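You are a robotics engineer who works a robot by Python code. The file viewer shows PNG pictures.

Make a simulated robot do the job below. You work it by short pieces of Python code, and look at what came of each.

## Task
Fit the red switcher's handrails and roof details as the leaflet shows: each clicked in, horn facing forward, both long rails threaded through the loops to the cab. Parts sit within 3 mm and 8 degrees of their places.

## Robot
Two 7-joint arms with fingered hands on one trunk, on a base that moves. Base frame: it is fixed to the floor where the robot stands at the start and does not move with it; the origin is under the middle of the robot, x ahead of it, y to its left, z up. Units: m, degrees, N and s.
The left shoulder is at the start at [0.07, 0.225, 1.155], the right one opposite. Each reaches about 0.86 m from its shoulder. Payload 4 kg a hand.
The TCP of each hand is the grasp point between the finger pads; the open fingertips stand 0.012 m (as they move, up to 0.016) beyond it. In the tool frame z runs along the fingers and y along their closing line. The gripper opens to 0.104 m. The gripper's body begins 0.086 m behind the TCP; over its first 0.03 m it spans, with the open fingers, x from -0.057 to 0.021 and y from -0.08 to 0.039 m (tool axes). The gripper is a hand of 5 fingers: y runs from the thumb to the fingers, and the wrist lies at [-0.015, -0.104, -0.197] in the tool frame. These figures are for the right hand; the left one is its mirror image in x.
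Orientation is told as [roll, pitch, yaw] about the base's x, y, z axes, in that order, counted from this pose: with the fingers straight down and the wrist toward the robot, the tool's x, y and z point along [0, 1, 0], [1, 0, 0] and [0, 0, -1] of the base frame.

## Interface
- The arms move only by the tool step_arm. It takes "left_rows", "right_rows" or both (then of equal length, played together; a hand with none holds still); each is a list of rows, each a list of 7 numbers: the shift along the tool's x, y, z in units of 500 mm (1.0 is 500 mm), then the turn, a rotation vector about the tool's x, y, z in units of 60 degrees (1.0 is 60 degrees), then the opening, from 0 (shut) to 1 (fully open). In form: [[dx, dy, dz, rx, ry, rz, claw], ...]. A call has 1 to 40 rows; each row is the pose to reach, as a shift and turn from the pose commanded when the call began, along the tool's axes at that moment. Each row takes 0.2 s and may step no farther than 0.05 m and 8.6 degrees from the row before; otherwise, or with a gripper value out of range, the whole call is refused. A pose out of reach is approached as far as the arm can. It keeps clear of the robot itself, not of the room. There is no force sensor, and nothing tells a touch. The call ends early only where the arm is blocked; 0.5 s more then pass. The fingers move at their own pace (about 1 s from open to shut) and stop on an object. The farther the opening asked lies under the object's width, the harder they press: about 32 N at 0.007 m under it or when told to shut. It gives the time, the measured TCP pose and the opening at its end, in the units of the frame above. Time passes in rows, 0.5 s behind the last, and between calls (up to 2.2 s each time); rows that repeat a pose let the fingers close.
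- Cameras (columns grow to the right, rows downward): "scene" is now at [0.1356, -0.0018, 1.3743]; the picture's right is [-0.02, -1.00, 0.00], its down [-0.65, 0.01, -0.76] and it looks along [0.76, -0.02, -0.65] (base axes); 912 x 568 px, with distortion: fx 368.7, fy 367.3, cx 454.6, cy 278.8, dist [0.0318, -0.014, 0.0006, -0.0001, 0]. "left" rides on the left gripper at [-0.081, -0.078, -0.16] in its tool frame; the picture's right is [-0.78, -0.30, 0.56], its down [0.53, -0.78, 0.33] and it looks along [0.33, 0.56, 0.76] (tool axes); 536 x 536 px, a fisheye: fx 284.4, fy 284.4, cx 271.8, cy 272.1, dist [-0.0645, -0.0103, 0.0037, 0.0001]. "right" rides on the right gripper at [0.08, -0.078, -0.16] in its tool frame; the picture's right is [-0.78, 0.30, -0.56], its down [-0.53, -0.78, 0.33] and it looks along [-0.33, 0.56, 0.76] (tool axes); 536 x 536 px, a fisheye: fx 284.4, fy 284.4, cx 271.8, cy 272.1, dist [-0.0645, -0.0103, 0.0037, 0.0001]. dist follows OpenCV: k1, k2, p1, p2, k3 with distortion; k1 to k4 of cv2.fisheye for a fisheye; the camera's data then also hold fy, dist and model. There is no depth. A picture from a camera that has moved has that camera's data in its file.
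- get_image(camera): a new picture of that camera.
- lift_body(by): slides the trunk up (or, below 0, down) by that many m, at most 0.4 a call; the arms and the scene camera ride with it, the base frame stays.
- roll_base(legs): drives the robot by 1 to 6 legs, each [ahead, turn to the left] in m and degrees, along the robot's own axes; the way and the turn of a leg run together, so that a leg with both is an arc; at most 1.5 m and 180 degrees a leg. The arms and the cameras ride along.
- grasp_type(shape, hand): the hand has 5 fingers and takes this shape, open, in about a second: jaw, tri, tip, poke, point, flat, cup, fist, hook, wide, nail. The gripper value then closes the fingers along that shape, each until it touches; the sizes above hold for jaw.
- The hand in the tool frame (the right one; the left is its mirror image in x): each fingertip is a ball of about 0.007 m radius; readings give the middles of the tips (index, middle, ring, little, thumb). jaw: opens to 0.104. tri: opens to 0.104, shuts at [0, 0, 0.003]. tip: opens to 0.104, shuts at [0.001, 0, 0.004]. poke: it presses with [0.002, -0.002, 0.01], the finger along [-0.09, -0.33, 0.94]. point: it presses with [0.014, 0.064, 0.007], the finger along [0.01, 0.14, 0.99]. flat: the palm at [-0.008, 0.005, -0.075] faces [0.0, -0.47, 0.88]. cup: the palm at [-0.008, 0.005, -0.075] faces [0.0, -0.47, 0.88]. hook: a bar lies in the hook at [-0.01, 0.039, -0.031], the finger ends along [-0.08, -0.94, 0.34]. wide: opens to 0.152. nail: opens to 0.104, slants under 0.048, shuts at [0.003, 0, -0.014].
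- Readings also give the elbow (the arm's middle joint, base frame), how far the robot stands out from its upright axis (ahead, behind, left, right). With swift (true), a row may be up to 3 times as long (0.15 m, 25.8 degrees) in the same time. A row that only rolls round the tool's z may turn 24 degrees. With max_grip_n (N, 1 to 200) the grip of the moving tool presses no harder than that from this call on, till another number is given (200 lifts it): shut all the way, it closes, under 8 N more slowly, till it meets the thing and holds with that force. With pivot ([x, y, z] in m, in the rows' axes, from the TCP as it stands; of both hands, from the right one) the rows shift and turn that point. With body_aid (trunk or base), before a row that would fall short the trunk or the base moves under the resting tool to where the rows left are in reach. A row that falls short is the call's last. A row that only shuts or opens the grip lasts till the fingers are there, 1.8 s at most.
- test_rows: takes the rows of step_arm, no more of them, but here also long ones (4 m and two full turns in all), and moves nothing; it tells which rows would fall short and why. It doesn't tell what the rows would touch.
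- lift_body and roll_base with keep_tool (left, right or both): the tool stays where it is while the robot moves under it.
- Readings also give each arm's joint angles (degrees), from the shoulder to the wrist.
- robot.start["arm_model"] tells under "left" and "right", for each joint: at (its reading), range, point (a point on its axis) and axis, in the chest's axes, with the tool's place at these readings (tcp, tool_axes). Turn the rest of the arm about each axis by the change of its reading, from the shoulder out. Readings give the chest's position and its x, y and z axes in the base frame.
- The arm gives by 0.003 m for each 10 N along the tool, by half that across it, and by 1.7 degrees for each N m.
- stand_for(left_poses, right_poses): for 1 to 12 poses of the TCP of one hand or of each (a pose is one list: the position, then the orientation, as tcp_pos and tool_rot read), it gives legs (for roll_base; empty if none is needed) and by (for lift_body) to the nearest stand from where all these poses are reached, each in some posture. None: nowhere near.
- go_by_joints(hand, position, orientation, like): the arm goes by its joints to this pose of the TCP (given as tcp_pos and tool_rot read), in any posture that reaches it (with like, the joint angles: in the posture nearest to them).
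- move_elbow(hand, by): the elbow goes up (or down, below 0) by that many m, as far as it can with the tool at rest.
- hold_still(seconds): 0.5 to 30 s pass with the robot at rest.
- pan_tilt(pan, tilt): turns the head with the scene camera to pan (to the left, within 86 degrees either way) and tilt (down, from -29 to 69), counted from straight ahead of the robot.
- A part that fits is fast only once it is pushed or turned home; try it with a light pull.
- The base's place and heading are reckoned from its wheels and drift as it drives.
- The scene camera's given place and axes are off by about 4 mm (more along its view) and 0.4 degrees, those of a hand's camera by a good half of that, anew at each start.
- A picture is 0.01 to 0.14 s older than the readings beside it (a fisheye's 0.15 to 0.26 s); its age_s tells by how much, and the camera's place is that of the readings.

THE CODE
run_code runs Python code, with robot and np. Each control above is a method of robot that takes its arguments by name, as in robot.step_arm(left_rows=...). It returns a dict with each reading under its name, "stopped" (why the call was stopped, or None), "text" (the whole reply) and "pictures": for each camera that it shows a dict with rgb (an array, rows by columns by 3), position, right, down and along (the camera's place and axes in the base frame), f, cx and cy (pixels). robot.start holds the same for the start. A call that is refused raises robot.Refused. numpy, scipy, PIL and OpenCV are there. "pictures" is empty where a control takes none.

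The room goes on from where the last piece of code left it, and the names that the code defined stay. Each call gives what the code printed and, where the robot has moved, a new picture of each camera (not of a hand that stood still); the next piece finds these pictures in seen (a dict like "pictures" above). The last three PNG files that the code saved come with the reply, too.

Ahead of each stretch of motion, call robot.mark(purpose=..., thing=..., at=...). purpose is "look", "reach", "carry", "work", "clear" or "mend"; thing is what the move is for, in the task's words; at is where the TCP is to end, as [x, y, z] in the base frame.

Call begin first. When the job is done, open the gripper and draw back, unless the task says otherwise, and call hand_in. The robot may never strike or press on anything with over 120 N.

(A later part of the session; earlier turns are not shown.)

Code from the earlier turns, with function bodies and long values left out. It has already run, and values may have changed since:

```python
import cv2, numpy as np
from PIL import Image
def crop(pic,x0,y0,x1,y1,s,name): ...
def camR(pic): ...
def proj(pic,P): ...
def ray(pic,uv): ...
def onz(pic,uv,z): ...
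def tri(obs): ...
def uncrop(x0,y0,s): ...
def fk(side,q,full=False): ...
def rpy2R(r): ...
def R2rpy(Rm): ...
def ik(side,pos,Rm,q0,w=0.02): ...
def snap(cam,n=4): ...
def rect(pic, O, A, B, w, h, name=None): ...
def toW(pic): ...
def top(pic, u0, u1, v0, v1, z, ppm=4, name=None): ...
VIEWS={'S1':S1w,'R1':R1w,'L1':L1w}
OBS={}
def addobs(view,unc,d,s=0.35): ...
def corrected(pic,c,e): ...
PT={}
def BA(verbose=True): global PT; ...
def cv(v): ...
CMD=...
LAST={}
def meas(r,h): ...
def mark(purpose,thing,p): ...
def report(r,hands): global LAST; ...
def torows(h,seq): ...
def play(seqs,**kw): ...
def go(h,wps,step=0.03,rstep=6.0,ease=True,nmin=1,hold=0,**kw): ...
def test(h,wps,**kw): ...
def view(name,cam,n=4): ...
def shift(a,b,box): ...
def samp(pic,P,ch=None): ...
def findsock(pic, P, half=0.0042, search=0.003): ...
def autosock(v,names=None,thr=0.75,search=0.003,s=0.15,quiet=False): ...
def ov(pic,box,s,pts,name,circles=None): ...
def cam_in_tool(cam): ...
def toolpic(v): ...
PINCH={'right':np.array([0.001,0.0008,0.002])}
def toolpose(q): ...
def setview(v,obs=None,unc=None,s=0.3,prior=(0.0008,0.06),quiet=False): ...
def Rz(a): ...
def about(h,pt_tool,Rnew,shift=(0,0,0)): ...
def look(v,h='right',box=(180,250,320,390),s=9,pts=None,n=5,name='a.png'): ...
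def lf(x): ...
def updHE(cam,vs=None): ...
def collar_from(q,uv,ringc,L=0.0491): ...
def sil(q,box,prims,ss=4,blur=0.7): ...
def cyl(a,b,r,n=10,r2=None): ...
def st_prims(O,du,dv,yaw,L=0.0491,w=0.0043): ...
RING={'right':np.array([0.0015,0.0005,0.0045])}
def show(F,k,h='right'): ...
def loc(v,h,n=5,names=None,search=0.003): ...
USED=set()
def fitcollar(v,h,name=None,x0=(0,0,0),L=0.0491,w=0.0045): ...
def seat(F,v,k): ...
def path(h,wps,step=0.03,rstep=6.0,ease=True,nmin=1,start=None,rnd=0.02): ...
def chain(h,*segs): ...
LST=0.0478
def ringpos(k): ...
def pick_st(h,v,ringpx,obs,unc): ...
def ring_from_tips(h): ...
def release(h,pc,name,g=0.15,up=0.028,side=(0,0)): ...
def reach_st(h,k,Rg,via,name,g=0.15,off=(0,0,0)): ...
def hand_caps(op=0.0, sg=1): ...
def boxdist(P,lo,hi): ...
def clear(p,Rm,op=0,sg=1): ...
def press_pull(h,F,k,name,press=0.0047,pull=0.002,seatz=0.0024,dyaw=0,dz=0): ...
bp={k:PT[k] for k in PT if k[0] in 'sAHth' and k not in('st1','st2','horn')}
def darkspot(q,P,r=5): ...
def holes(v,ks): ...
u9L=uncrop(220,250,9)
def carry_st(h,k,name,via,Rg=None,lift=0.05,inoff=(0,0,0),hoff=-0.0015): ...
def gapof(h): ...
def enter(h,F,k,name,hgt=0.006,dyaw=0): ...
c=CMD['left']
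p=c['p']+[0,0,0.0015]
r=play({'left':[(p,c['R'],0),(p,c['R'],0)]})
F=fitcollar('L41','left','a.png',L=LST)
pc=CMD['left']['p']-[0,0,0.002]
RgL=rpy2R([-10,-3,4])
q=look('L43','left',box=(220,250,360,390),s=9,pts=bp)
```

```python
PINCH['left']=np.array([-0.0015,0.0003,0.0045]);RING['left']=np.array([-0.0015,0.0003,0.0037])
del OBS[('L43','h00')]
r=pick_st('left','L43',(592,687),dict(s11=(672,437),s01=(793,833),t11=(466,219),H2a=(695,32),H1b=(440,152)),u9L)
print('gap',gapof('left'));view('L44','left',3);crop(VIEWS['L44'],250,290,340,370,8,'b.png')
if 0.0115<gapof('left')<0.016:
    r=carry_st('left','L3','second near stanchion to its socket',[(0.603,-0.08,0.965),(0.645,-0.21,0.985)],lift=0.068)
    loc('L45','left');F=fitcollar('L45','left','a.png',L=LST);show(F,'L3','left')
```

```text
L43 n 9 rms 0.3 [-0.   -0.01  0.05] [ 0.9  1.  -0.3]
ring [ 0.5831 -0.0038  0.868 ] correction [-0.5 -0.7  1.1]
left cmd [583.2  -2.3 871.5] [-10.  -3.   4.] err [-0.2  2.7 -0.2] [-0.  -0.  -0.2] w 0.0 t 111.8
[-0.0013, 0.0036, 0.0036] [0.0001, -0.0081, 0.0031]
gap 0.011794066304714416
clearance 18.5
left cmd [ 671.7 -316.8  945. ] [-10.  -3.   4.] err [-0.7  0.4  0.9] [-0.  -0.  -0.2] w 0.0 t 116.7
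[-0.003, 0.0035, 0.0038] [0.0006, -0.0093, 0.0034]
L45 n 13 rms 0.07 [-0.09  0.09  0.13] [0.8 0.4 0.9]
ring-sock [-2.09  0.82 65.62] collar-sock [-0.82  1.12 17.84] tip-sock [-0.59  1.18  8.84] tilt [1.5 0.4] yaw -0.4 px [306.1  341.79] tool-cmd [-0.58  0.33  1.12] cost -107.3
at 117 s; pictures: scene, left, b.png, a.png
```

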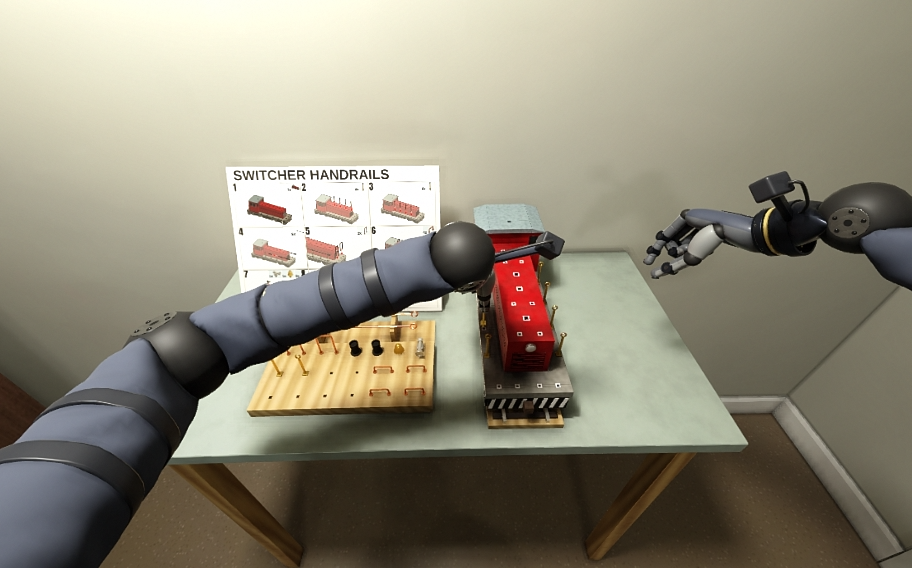

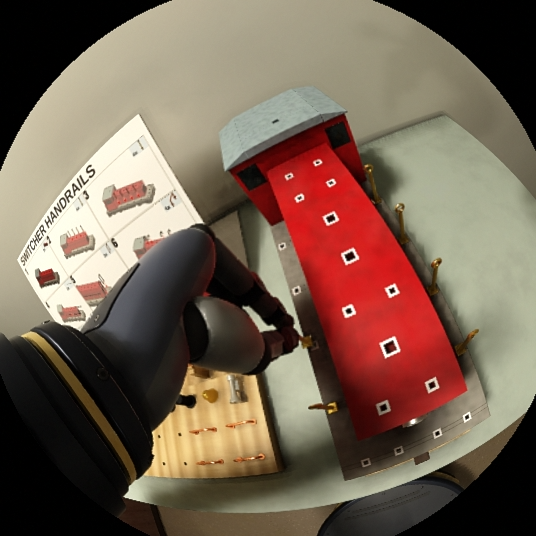

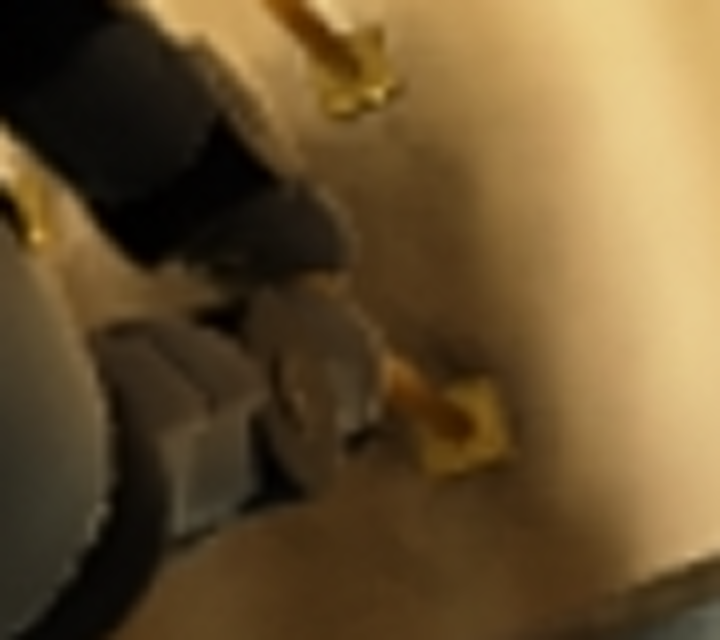

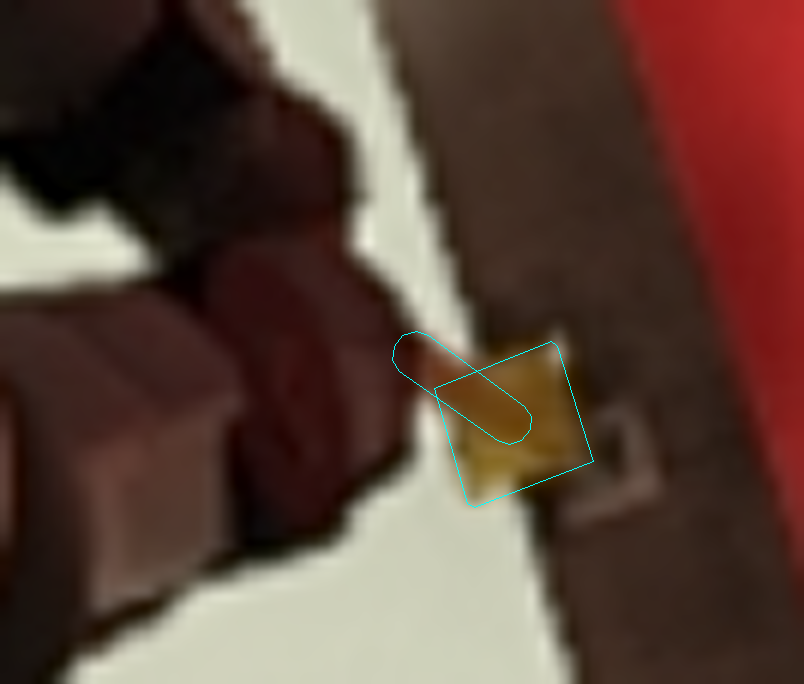

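```python
def topc(v,P,half=0.012,ppm=30,name=None,gam=0.7):
    q=dict(cv(v));q['rgb']=(255*(q['f32']/255)**gam).astype(np.uint8)
    im=top(q,P[0]-half,P[0]+half,P[1]-half,P[1]+half,P[2],ppm);n=im.shape[0]
    for a in(-4.5,4.5):
        x=int(n/2+a*ppm);cv2.line(im,(x,0),(x,n),(0,255,255),1);cv2.line(im,(0,x),(n,x),(0,255,255),1)
    if name: Image.fromarray(im).save(name)
    return im
F38=fitcollar('L38','left',L=LST)
Image.fromarray(np.hstack([topc('L45',F['C']),topc('L38',F38['C'])])).save('a.png')
```

```text
at 117 s; pictures: a.png
```

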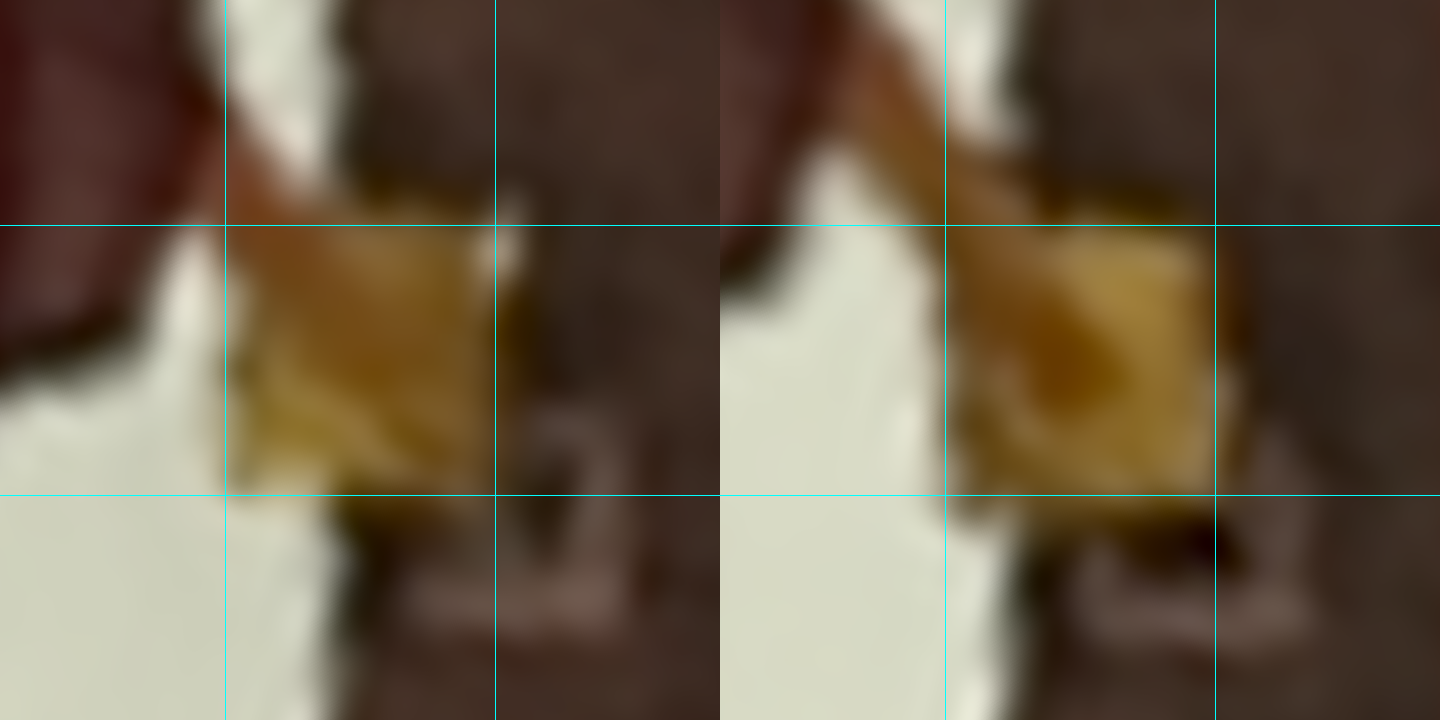

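```python
def setring(h,z):
    a,b=np.array(LAST[h+'_fingertips'][0]),np.array(LAST[h+'_fingertips'][4]);m=(a+b)/2
    RING[h]=np.array([0.0013 if h=='right' else -0.0013,m[1]+0.0003,z])
setring('left',0.0045)
F=fitcollar('L45','left',L=LST);show(F,'L3','left')
px0=F['px'];enter('left',F,'L3','second near stanchion into its socket',hgt=0.0065,dyaw=1.5)
loc('L46','left');F=fitcollar('L46','left','b.png',L=LST);show(F,'L3','left');seat(F,'L46','L3')
if np.abs(F['px']-px0).max()<1.6 and np.abs((F['C']-PT['L3'])[:2]).max()<0.0012:
    pc=press_pull('left',F,'L3','second near stanchion',press=0.0038,pull=0.0035)
    loc('L47','left');F=fitcollar('L47','left','a.png',L=LST);show(F,'L3','left');seat(F,'L47','L3')
```

```text
ring-sock [-4.94  0.69 64.64] collar-sock [-0.45  1.31 17.06] tip-sock [0.4  1.42 8.1 ] tilt [5.4 0.7] yaw -2.8 px [306.08 341.7 ] tool-cmd [-0.58  0.33  1.12] cost -108.0
left cmd [ 671.4 -318.3  934.5] [-10.   -3.    5.5] err [0.3 1.4 0.2] [ 0.01 -0.1  -0.2 ] w 0.0 t 117.9
[-0.003, 0.0035, 0.0038] [0.0006, -0.0093, 0.0034]
L46 n 13 rms 0.05 [-0.    0.02  0.06] [ 0.8 -0.5  1.9]
ring-sock [-4.88 -0.87 55.99] collar-sock [-0.58 -0.3   8.39] tip-sock [ 0.23 -0.19 -0.57] tilt [5.2 0.7] yaw -2.1 px [306.29 341.78] tool-cmd [-0.33  0.28  3.02] cost -111.6
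collar if on the socket axis: [-0.04  0.07  6.96]
left cmd [ 674.4 -317.8  932. ] [-10.   -3.    5.5] err [-1.1  1.3 -0.5] [-0.01  0.1  -0.3 ] w 0.0 t 119.8
[-0.003, 0.0035, 0.0038] [-0.0006, -0.0081, 0.0035]
L47 n 13 rms 0.06 [ 0.1  -0.    0.06] [-0.3  2.   0.8]
ring-sock [-2.27 -0.09 49.99] collar-sock [0.28 0.34 2.26] tip-sock [ 0.76  0.42 -6.73] tilt [3.1 0.5] yaw -1.0 px [307.03 343.64] tool-cmd [-0.65  0.54 -0.49] cost -119.3
collar if on the socket axis: [-0.07  0.1   3.21]
at 120 s; pictures: scene, left, b.png, a.png
```

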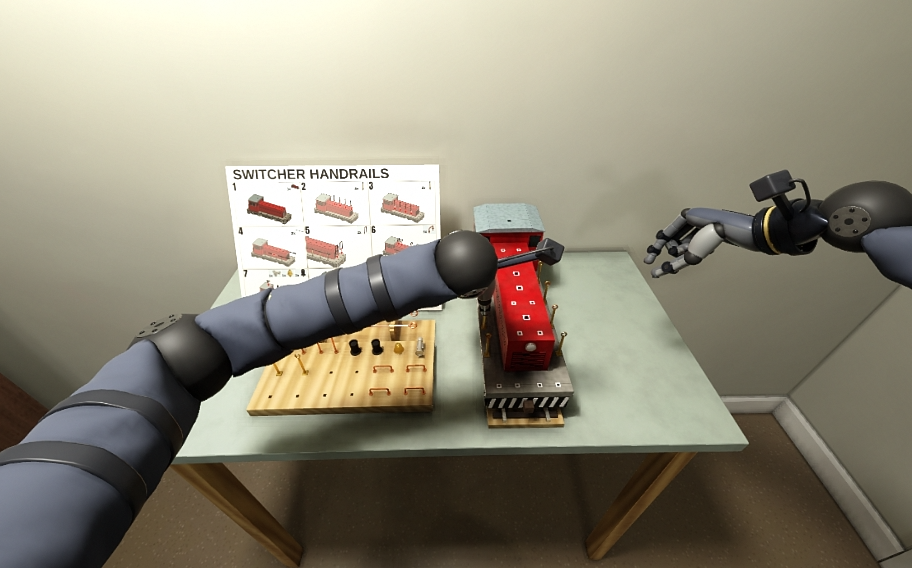

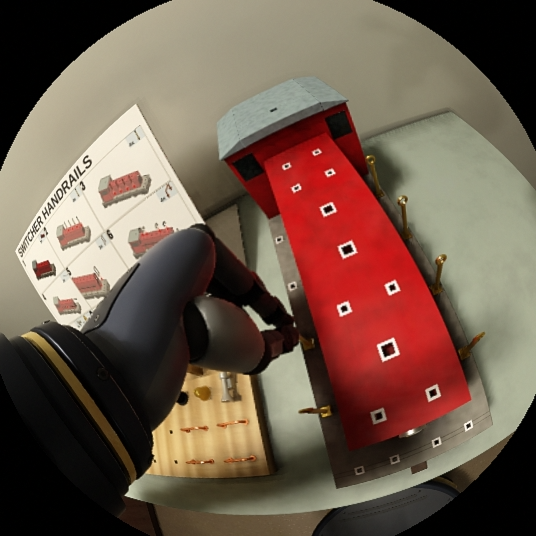

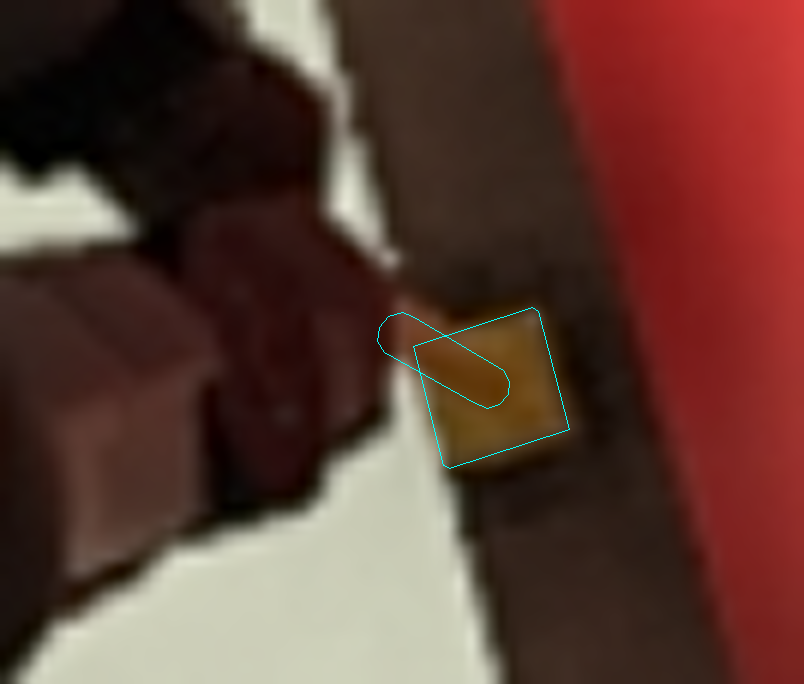

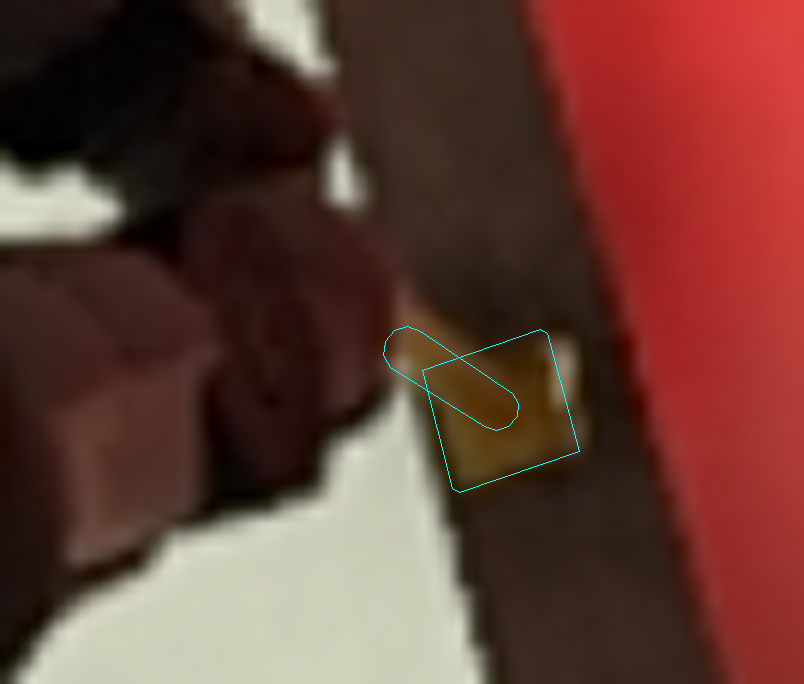

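```python
for v in('L38','L39','L40','L41','L42','L45','L46','L47'): print(v,((toolpose(cv(v))[0]-VIEWS[v]['cmd']['p'])*1000).round(2))
c=CMD['left'];p=c['p']+[0.0005,0,0.0017];mark('work','light pull on the second near stanchion',p)
r=play({'left':[(p,c['R'],0),(p,c['R'],0)]});print(r['left_fingertips'][0],r['left_fingertips'][4])
loc('L48','left');F=fitcollar('L48','left','a.png',L=LST);show(F,'L3','left');seat(F,'L48','L3')
```

```text
L38 [0.01 0.53 2.57]
L39 [ 0.03 -0.44  2.75]
L40 [-0.51  0.86 -1.18]
L41 [-0.33  0.2  -1.83]
L42 [-0.58 -0.14  0.47]
L45 [-0.58  0.33  1.12]
L46 [-0.33  0.28  3.02]
L47 [-0.65  0.54 -0.49]
left cmd [ 674.9 -317.8  933.7] [-10.   -3.    5.5] err [-0.  -0.3 -1.7] [-0.01  0.1  -0.3 ] w 0.0 t 120.4
[-0.003, 0.0035, 0.0038] [-0.0004, -0.0078, 0.0029]
L48 n 13 rms 0.06 [0.04 0.09 0.17] [ 0.3  0.3 -0.3]
ring-sock [-2.17 -0.31 51.21] collar-sock [0.14 0.01 3.47] tip-sock [ 0.58  0.07 -5.52] tilt [2.8 0.4] yaw -3.7 px [307.3  343.69] tool-cmd [-1.04  0.31 -0.97] cost -118.5
collar if on the socket axis: [ 0.04 -0.06  3.75]
at 120 s; pictures: scene, a.png
```

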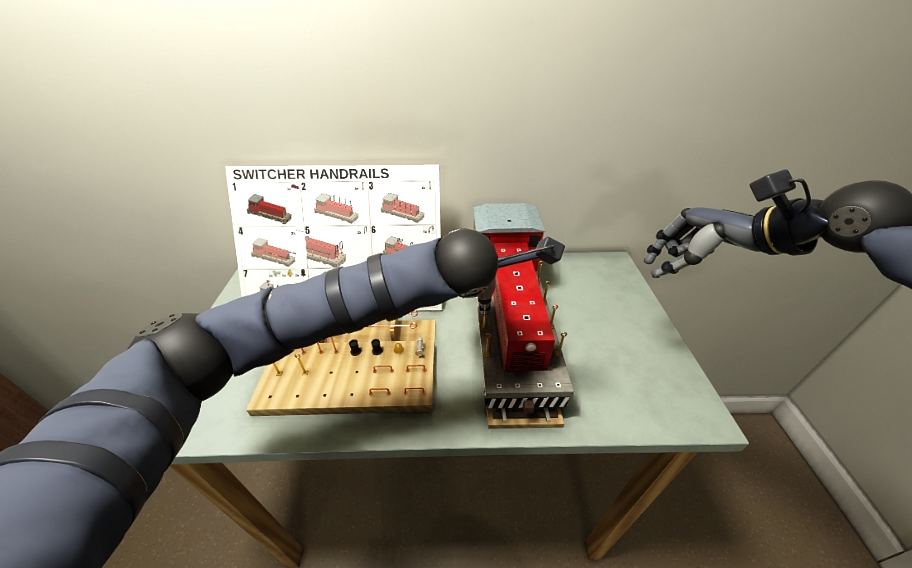

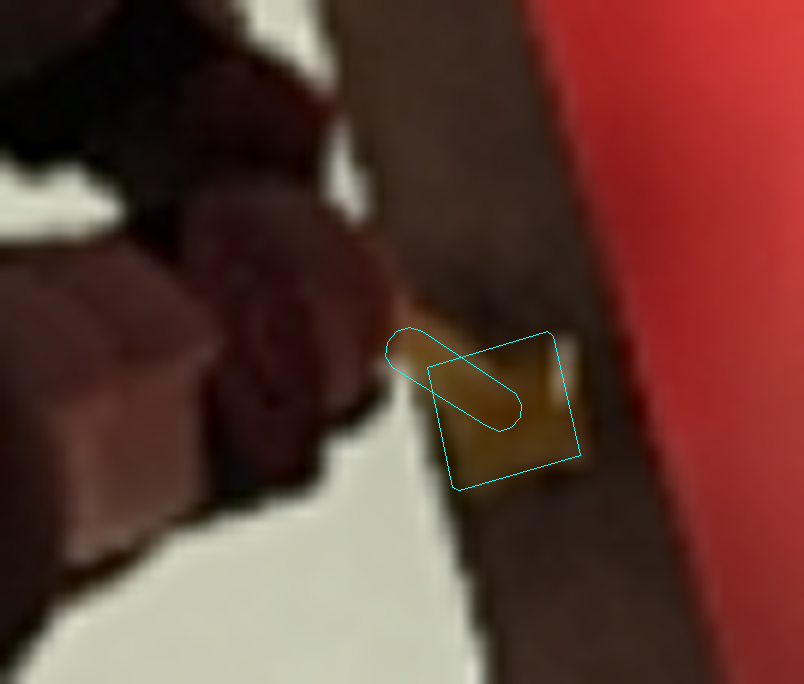

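```python
def planeimg(v,P,half=0.0065,ppm=10):
    q=cv(v);g=np.arange(-half,half,0.001/ppm);A,B=np.meshgrid(-g,-g,indexing='ij')
    return samp(q,P+np.stack([A.ravel(),B.ravel(),0*A.ravel()],1)).reshape(len(g),len(g),3)
def moved(v1,v2,P,half=0.0065):
    a,b=[planeimg(v,P,half) for v in(v1,v2)];f=lambda I:(np.minimum(I[...,1]-1.12*I[...,2],(I[...,0]-1.12*I[...,2])*0.75)).clip(0,None).astype(np.float32)
    W=np.eye(2,3,dtype=np.float32);cc,W=cv2.findTransformECC(f(a),f(b),W,cv2.MOTION_TRANSLATION,(3,100,1e-6),None,1)
    d=np.array([-W[1,2],-W[0,2]])/10;r=(P-cv(v2)['position']);sl=r[:2]/-r[2]
    print(v1,v2,'shift on deck mm',d.round(2),'-> rise',round(float(d@sl/(sl@sl)),2),'camera rise',((cv(v2)['position']-cv(v1)['position'])[2]*1000).round(2),'cc',round(cc,3))
moved('L47','L48',PT['L3']+[0,0,0.002]);moved('L40','L41',PT['L4']+[0,0,0.002]);moved('L41','L42',PT['L4']+[0,0,0.002]);moved('R16','R17',PT['R4']+[0,0,0.002]);moved('L46','L47',PT['L3']+[0,0,0.002])
print('R18',((toolpose(cv('R18'))[0]-VIEWS['R18']['cmd']['p'])*1000).round(2))
```

```text
L47 L48 shift on deck mm [ 0.19 -0.05] -> rise 0.29 camera rise 1.28 cc 0.966
L40 L41 shift on deck mm [-0.21 -0.05] -> rise -0.46 camera rise 0.84 cc 0.956
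L41 L42 shift on deck mm [-0.24  0.15] -> rise -0.32 camera rise 28.3 cc 0.978
R16 R17 shift on deck mm [0.04 0.02] -> rise 0.05 camera rise 2.78 cc 0.99
L46 L47 shift on deck mm [-1.88 -1.23] -> rise -5.09 camera rise -6.06 cc 0.847
R18 [ 0.16 -0.61 -2.3 ]
at 120 s; pictures: none, as the robot has not moved
```

```python
USED.add('L3')
release('left',CMD['left']['p']-[0,0,0.003],'second near stanchion')
RgL=rpy2R([-10,-2,5]);PINCH['left']=np.array([-0.0015,0.0003,0.0041])
reach_st('left','11',RgL,[(0.665,-0.27,0.962),(0.648,-0.15,0.94),(0.632,-0.03,0.91)],'third near stanchion',off=(0,-0.001,-0.0003))
q=look('L49','left',box=(220,250,360,390),s=9,pts=bp);holes('L49',['h01','h02','h03','h12','h13'])
```

```text
left cmd [ 674.9 -317.8  958.7] [-10.   -3.    5.5] err [0.2 0.3 0.1] [-0.   0.  -0.2] w 0.0134 t 121.7
left cmd [628.4  -2.6 871.5] [-10.  -2.   5.] err [-0.2  1.6  0.4] [ 0.19  0.12 -0.19] w 0.0133 t 125.4
h01 [0.19 0.45] h02 [ 0.09 -0.08] h03 [ 0.19 -0.  ] h12 [0.37 0.19] h13 [0.18 0.39]
at 125 s; pictures: scene, left, a.png
```

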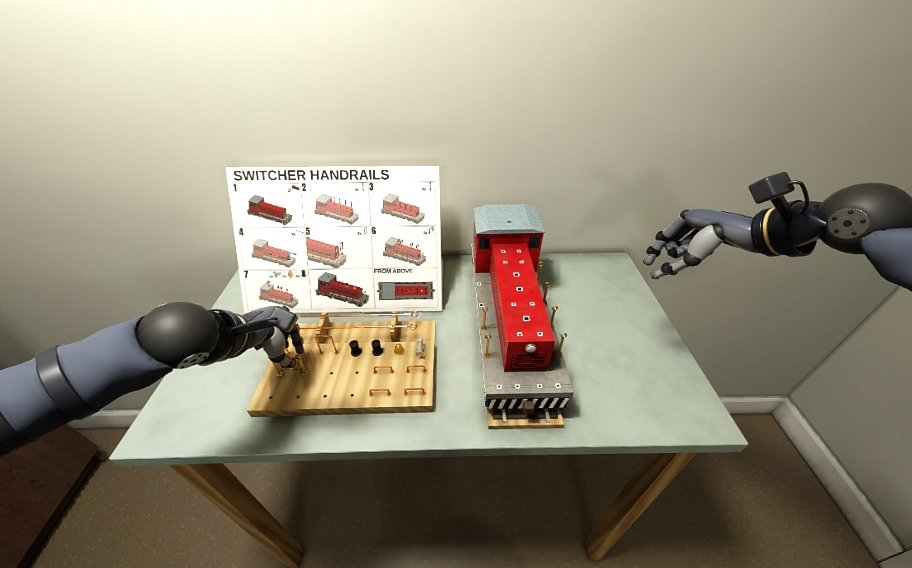

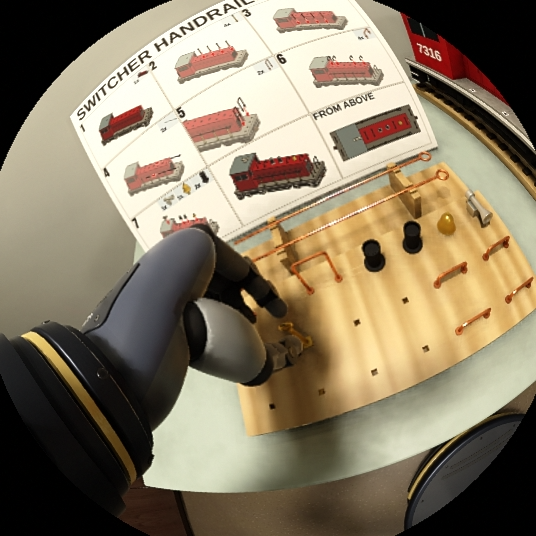

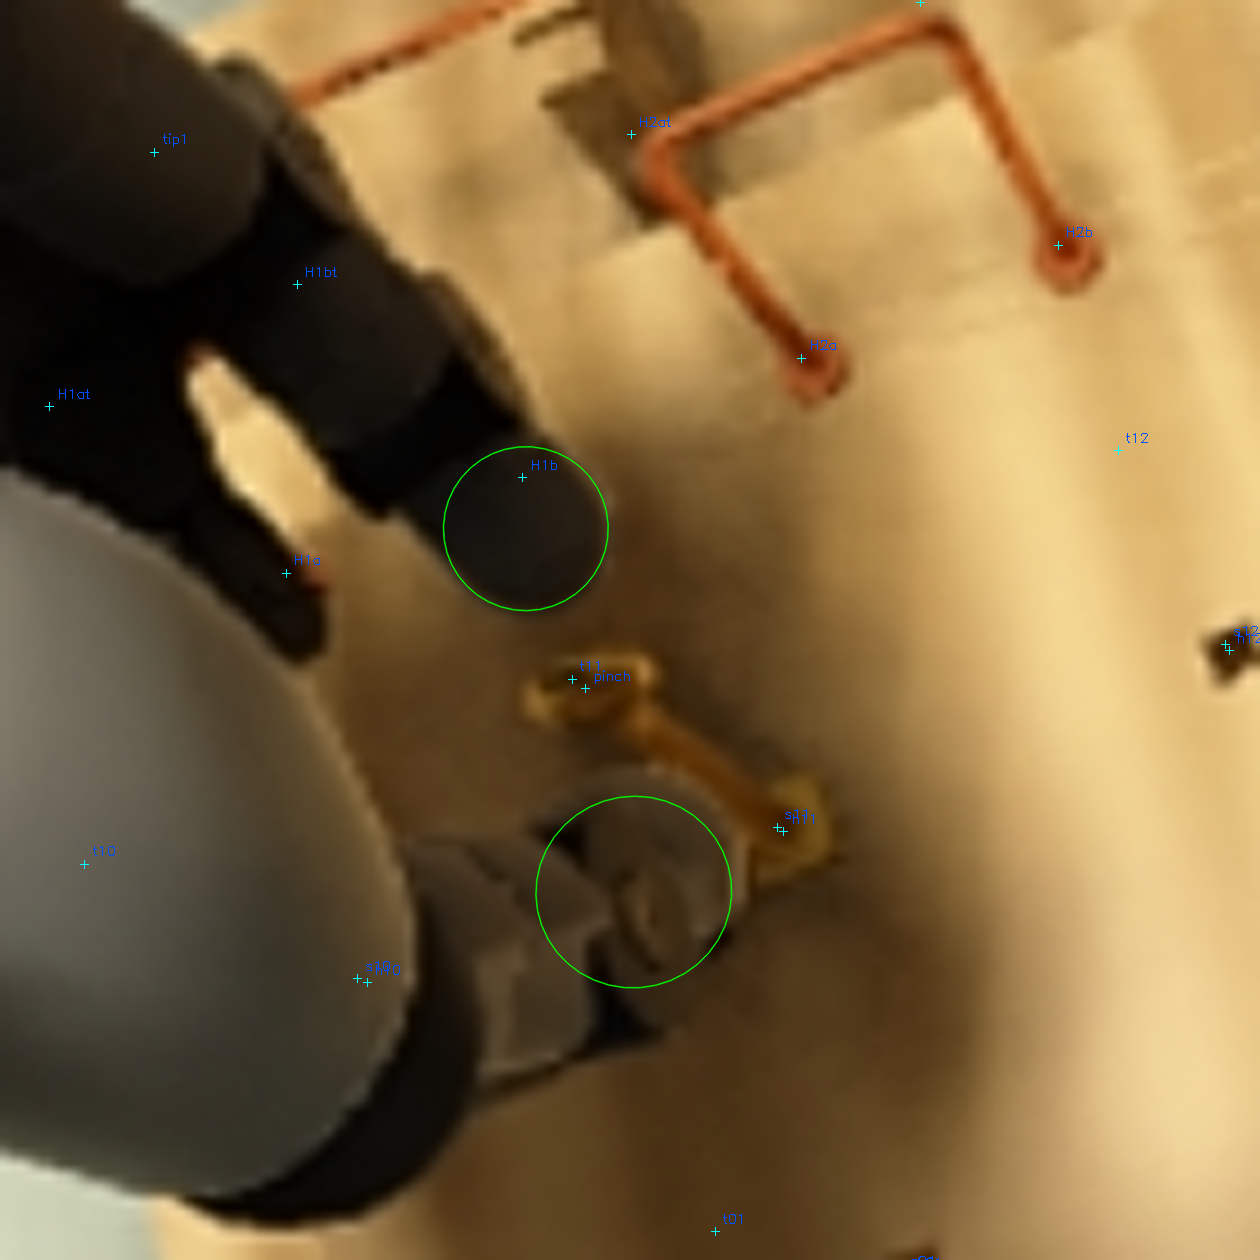

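```python
r=pick_st('left','L49',(590,690),dict(s11=(783,832),H2a=(815,367),H2b=(1067,256)),u9L)
print('gap',gapof('left'));view('L50','left',3);crop(VIEWS['L50'],250,290,340,370,8,'b.png')
if 0.011<gapof('left')<0.016:
    r=carry_st('left','L2','third near stanchion to its socket',[(0.645,-0.08,0.965),(0.70,-0.21,0.99)],lift=0.068)
    setring('left',0.004);loc('L51','left');F=fitcollar('L51','left','a.png',L=LST);show(F,'L2','left');topc('L51',F['C'],name='c.png')
```

```text
L49 n 8 rms 0.43 [ 0.04 -0.02  0.01] [-0.1  0.1  0.9]
ring [ 0.628  -0.0045  0.868 ] correction [ 0.2  0.  -1. ]
left cmd [628.6  -2.6 870.5] [-10.  -2.   5.] err [-0.3  1.5  1.1] [ 0.09  0.11 -0.2 ] w 0.0 t 127.0
[-0.0021, 0.0038, 0.0035] [-0.0003, -0.0092, 0.0027]
gap 0.01314838393111488
clearance 18.5
left cmd [ 734.6 -316.8  946. ] [-10.  -2.   5.] err [-0.1  0.7 -0.6] [ 0.18  0.22 -0.19] w 0.0 t 131.8
[-0.0021, 0.0038, 0.0035] [-0.0008, -0.008, 0.0039]
L51 n 11 rms 0.05 [0.01 0.04 0.06] [1.1 0.2 2.1]
ring-sock [-1.31  0.87 67.2 ] collar-sock [-1.29  0.46 19.4 ] tip-sock [-1.29  0.39 10.4 ] tilt [ 0.  -0.5] yaw -2.3 px [307.81 344.14] tool-cmd [-0.57  0.21  2.18] cost -120.9
at 132 s; pictures: scene, left, b.png, a.png, c.png
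```

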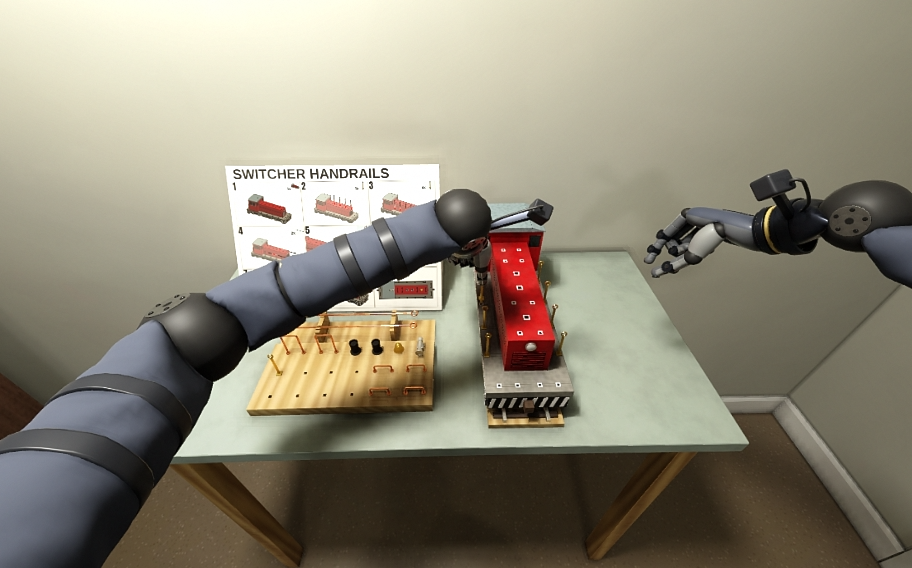

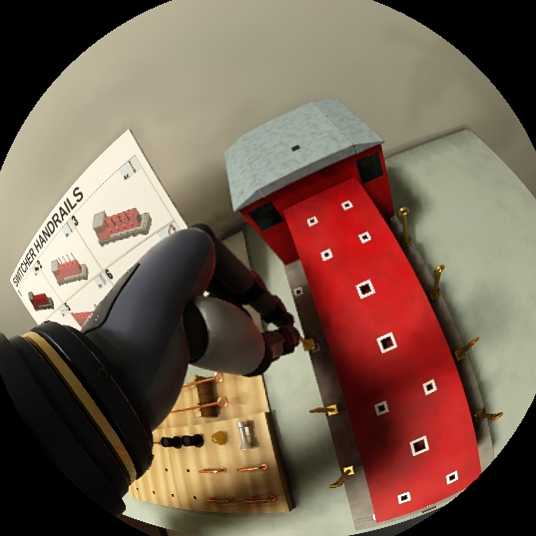

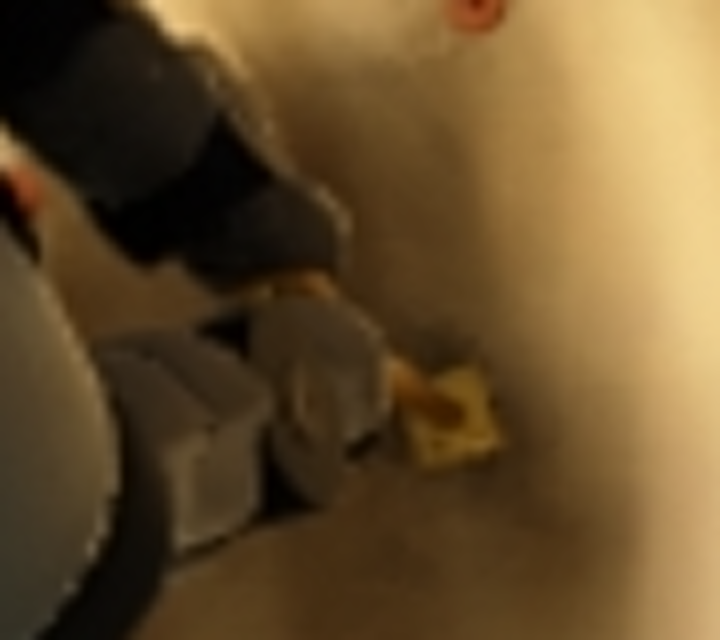

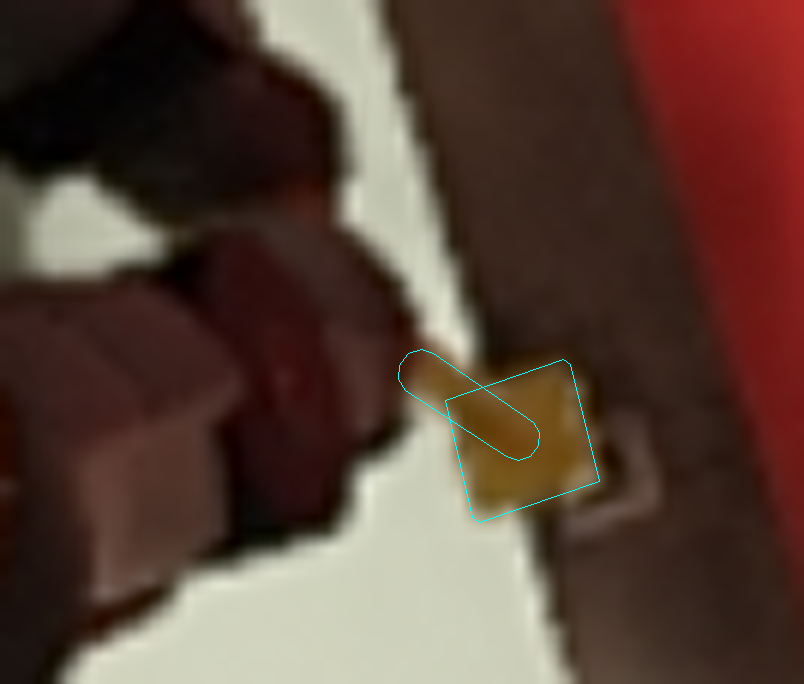

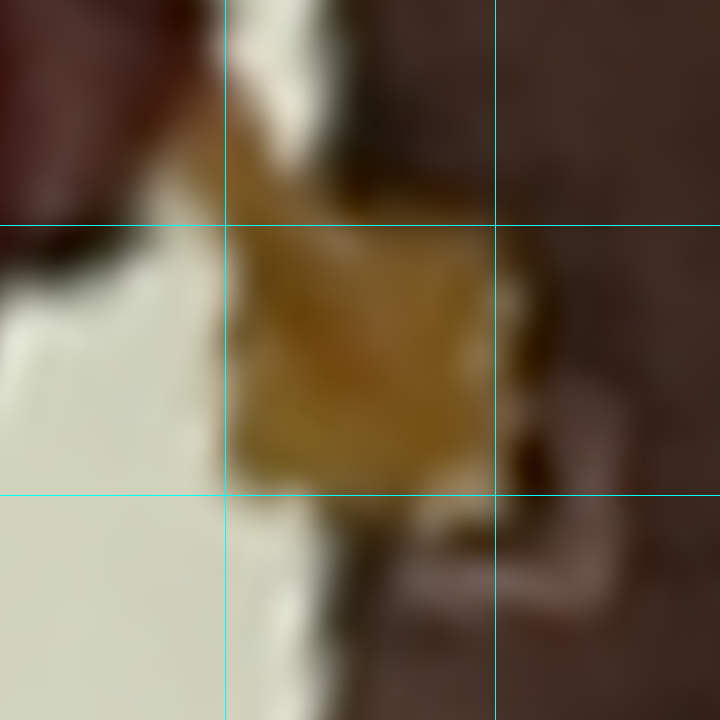

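```python
px0=F['px'];enter('left',F,'L2','third near stanchion into its socket',hgt=0.006,dyaw=2)
loc('L52','left');F=fitcollar('L52','left','b.png',L=LST);show(F,'L2','left');seat(F,'L52','L2')
if np.abs(F['px']-px0).max()<1.6 and np.abs((F['C']-PT['L2'])[:2]).max()<0.0012:
    pc=press_pull('left',F,'L2','third near stanchion',press=0.004,pull=0.004)
    loc('L53','left');F=fitcollar('L53','left','a.png',L=LST);show(F,'L2','left');seat(F,'L53','L2')
```

```text
left cmd [ 735.8 -317.1  932.6] [-10.  -2.   7.] err [-0.3  1.5  1. ] [ 0.09  0.11 -0.2 ] w 0.0 t 133.1
[-0.0021, 0.0038, 0.0035] [-0.0008, -0.008, 0.0039]
L52 n 11 rms 0.06 [0.03 0.07 0.14] [ 0.7 -0.5  1.7]
ring-sock [ 0.03 -0.03 53.64] collar-sock [ 0.18 -0.24  5.84] tip-sock [ 0.21 -0.27 -3.16] tilt [ 0.2 -0.2] yaw -0.9 px [307.59 344.05] tool-cmd [-0.5  -0.29  2.02] cost -125.5
collar if on the socket axis: [ 0.18 -0.23  5.84]
left cmd [ 735.8 -317.1  933.1] [-10.  -2.   7.] err [-0.6  0.4 -0.2] [ 0.08  0.21 -0.2 ] w 0.0 t 135.2
[-0.0022, 0.0036, 0.0037] [-0.0014, -0.0092, 0.0032]
L53 n 11 rms 0.06 [0.02 0.07 0.25] [ 0.9  0.1 -0.7]
ring-sock [-0.31  0.49 51.53] collar-sock [-0.14 -0.31  3.74] tip-sock [-0.1  -0.46 -5.26] tilt [ 0.2 -1. ] yaw -1.0 px [308.22 343.71] tool-cmd [-0.82  0.22 -0.65] cost -122.0
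collar if on the socket axis: [ 0.1  -0.13  3.03]
at 135 s; pictures: scene, left, b.png, a.png
```

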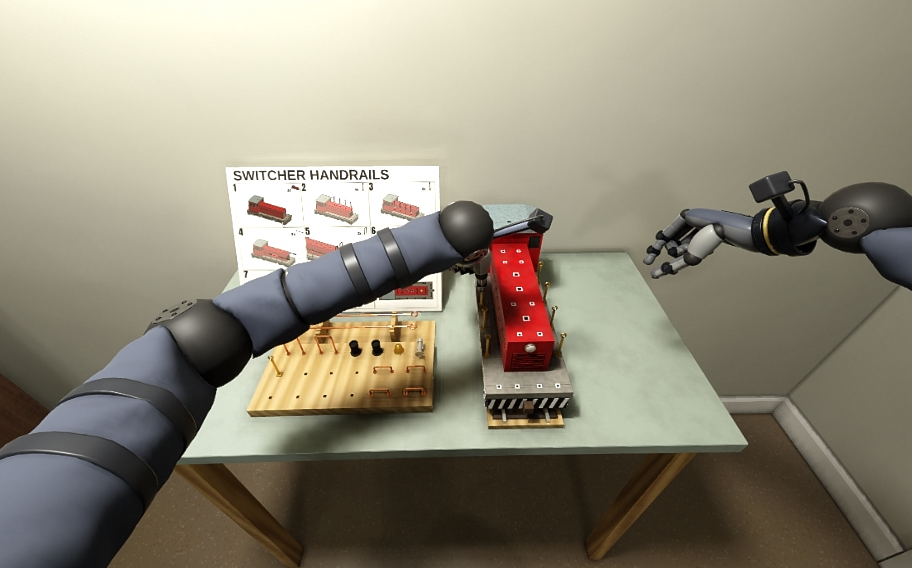

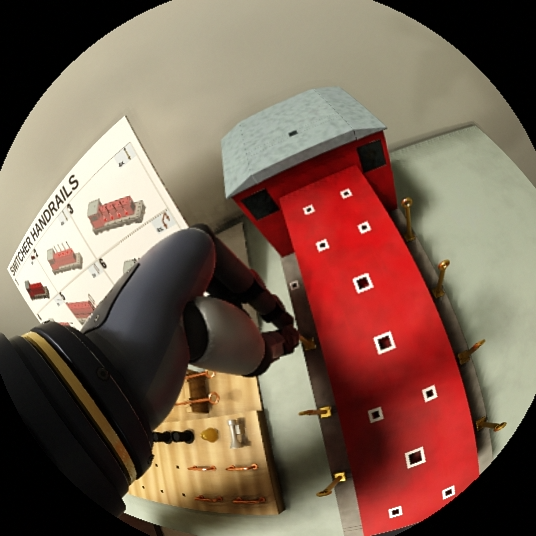

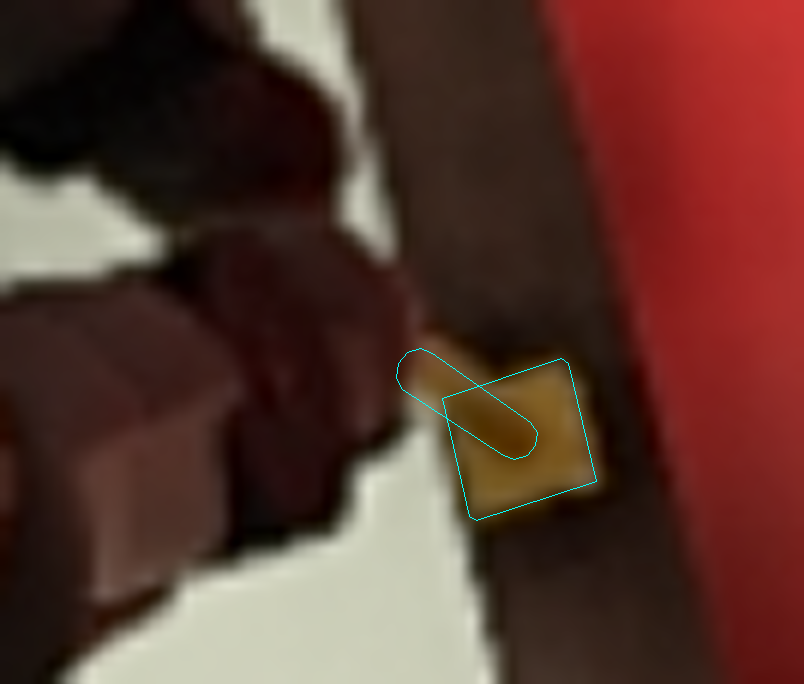

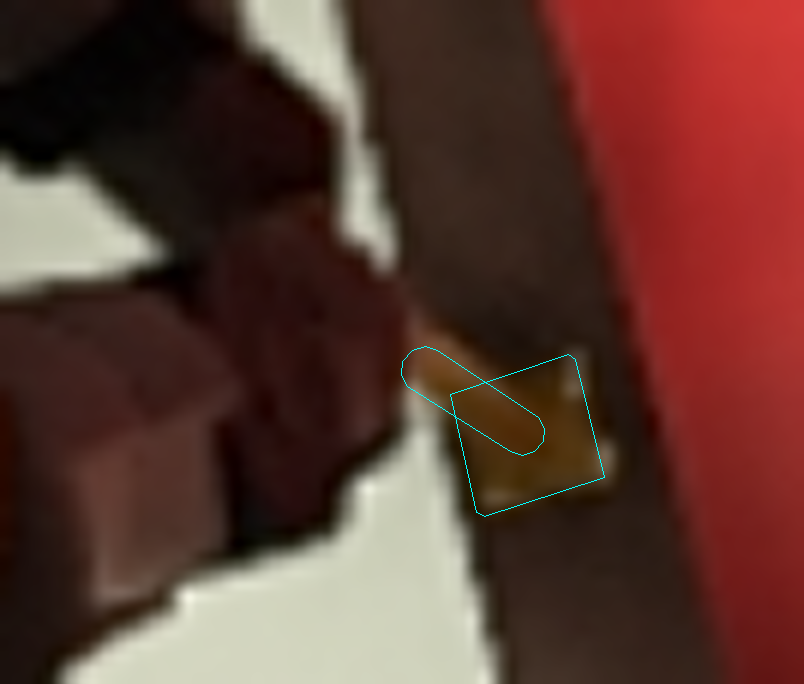

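```python
USED.add('L2')
release('left',CMD['left']['p']-[0,0,0.003],'third near stanchion')
RgL1=rpy2R([-24,-2.5,5])
reach_st('left','10',RgL1,[(0.72,-0.27,0.962),(0.68,-0.15,0.945),(0.636,0.01,0.915)],'last stanchion',off=(0,-0.0008,-0.0008))
q=look('L54','left',box=(220,250,360,390),s=9,pts=bp);holes('L54',['h00','h01','h11','h02','h03','h12','h13'])
hov=PT['L1']+[0,0,0.045]-RgL1@RING['left'];test('left',[((0.70,-0.2,0.99),None,0),(hov,None,0)])
```

```text
left cmd [ 735.8 -317.1  958.1] [-10.  -2.   7.] err [-0.2  0.3  0.8] [ 0.09  0.11 -0.2 ] w 0.0155 t 136.5
left cmd [628.3  43.5 870.3] [-24.   -2.5   5. ] err [0.6 1.1 0.3] [-0.01  0.1   0.1 ] w 0.0155 t 140.5
h00 [ 0.65 -0.57] h01 [0.97 0.07] h11 [0.76 0.7 ] h02 [0.34 0.59] h03 [-0.22  0.78] h12 [0.2  0.77] h13 [0.03 0.96] 
every row is in reach
left fingertips at the last pose, as now bent (base frame): [[0.857, -0.149, 0.923], [0.829, -0.126, 0.964], [0.821, -0.11, 0.965], [0.816, -0.098, 0.967], [0.827, -0.156, 0.922]]
at 141 s; pictures: scene, left, a.png
```

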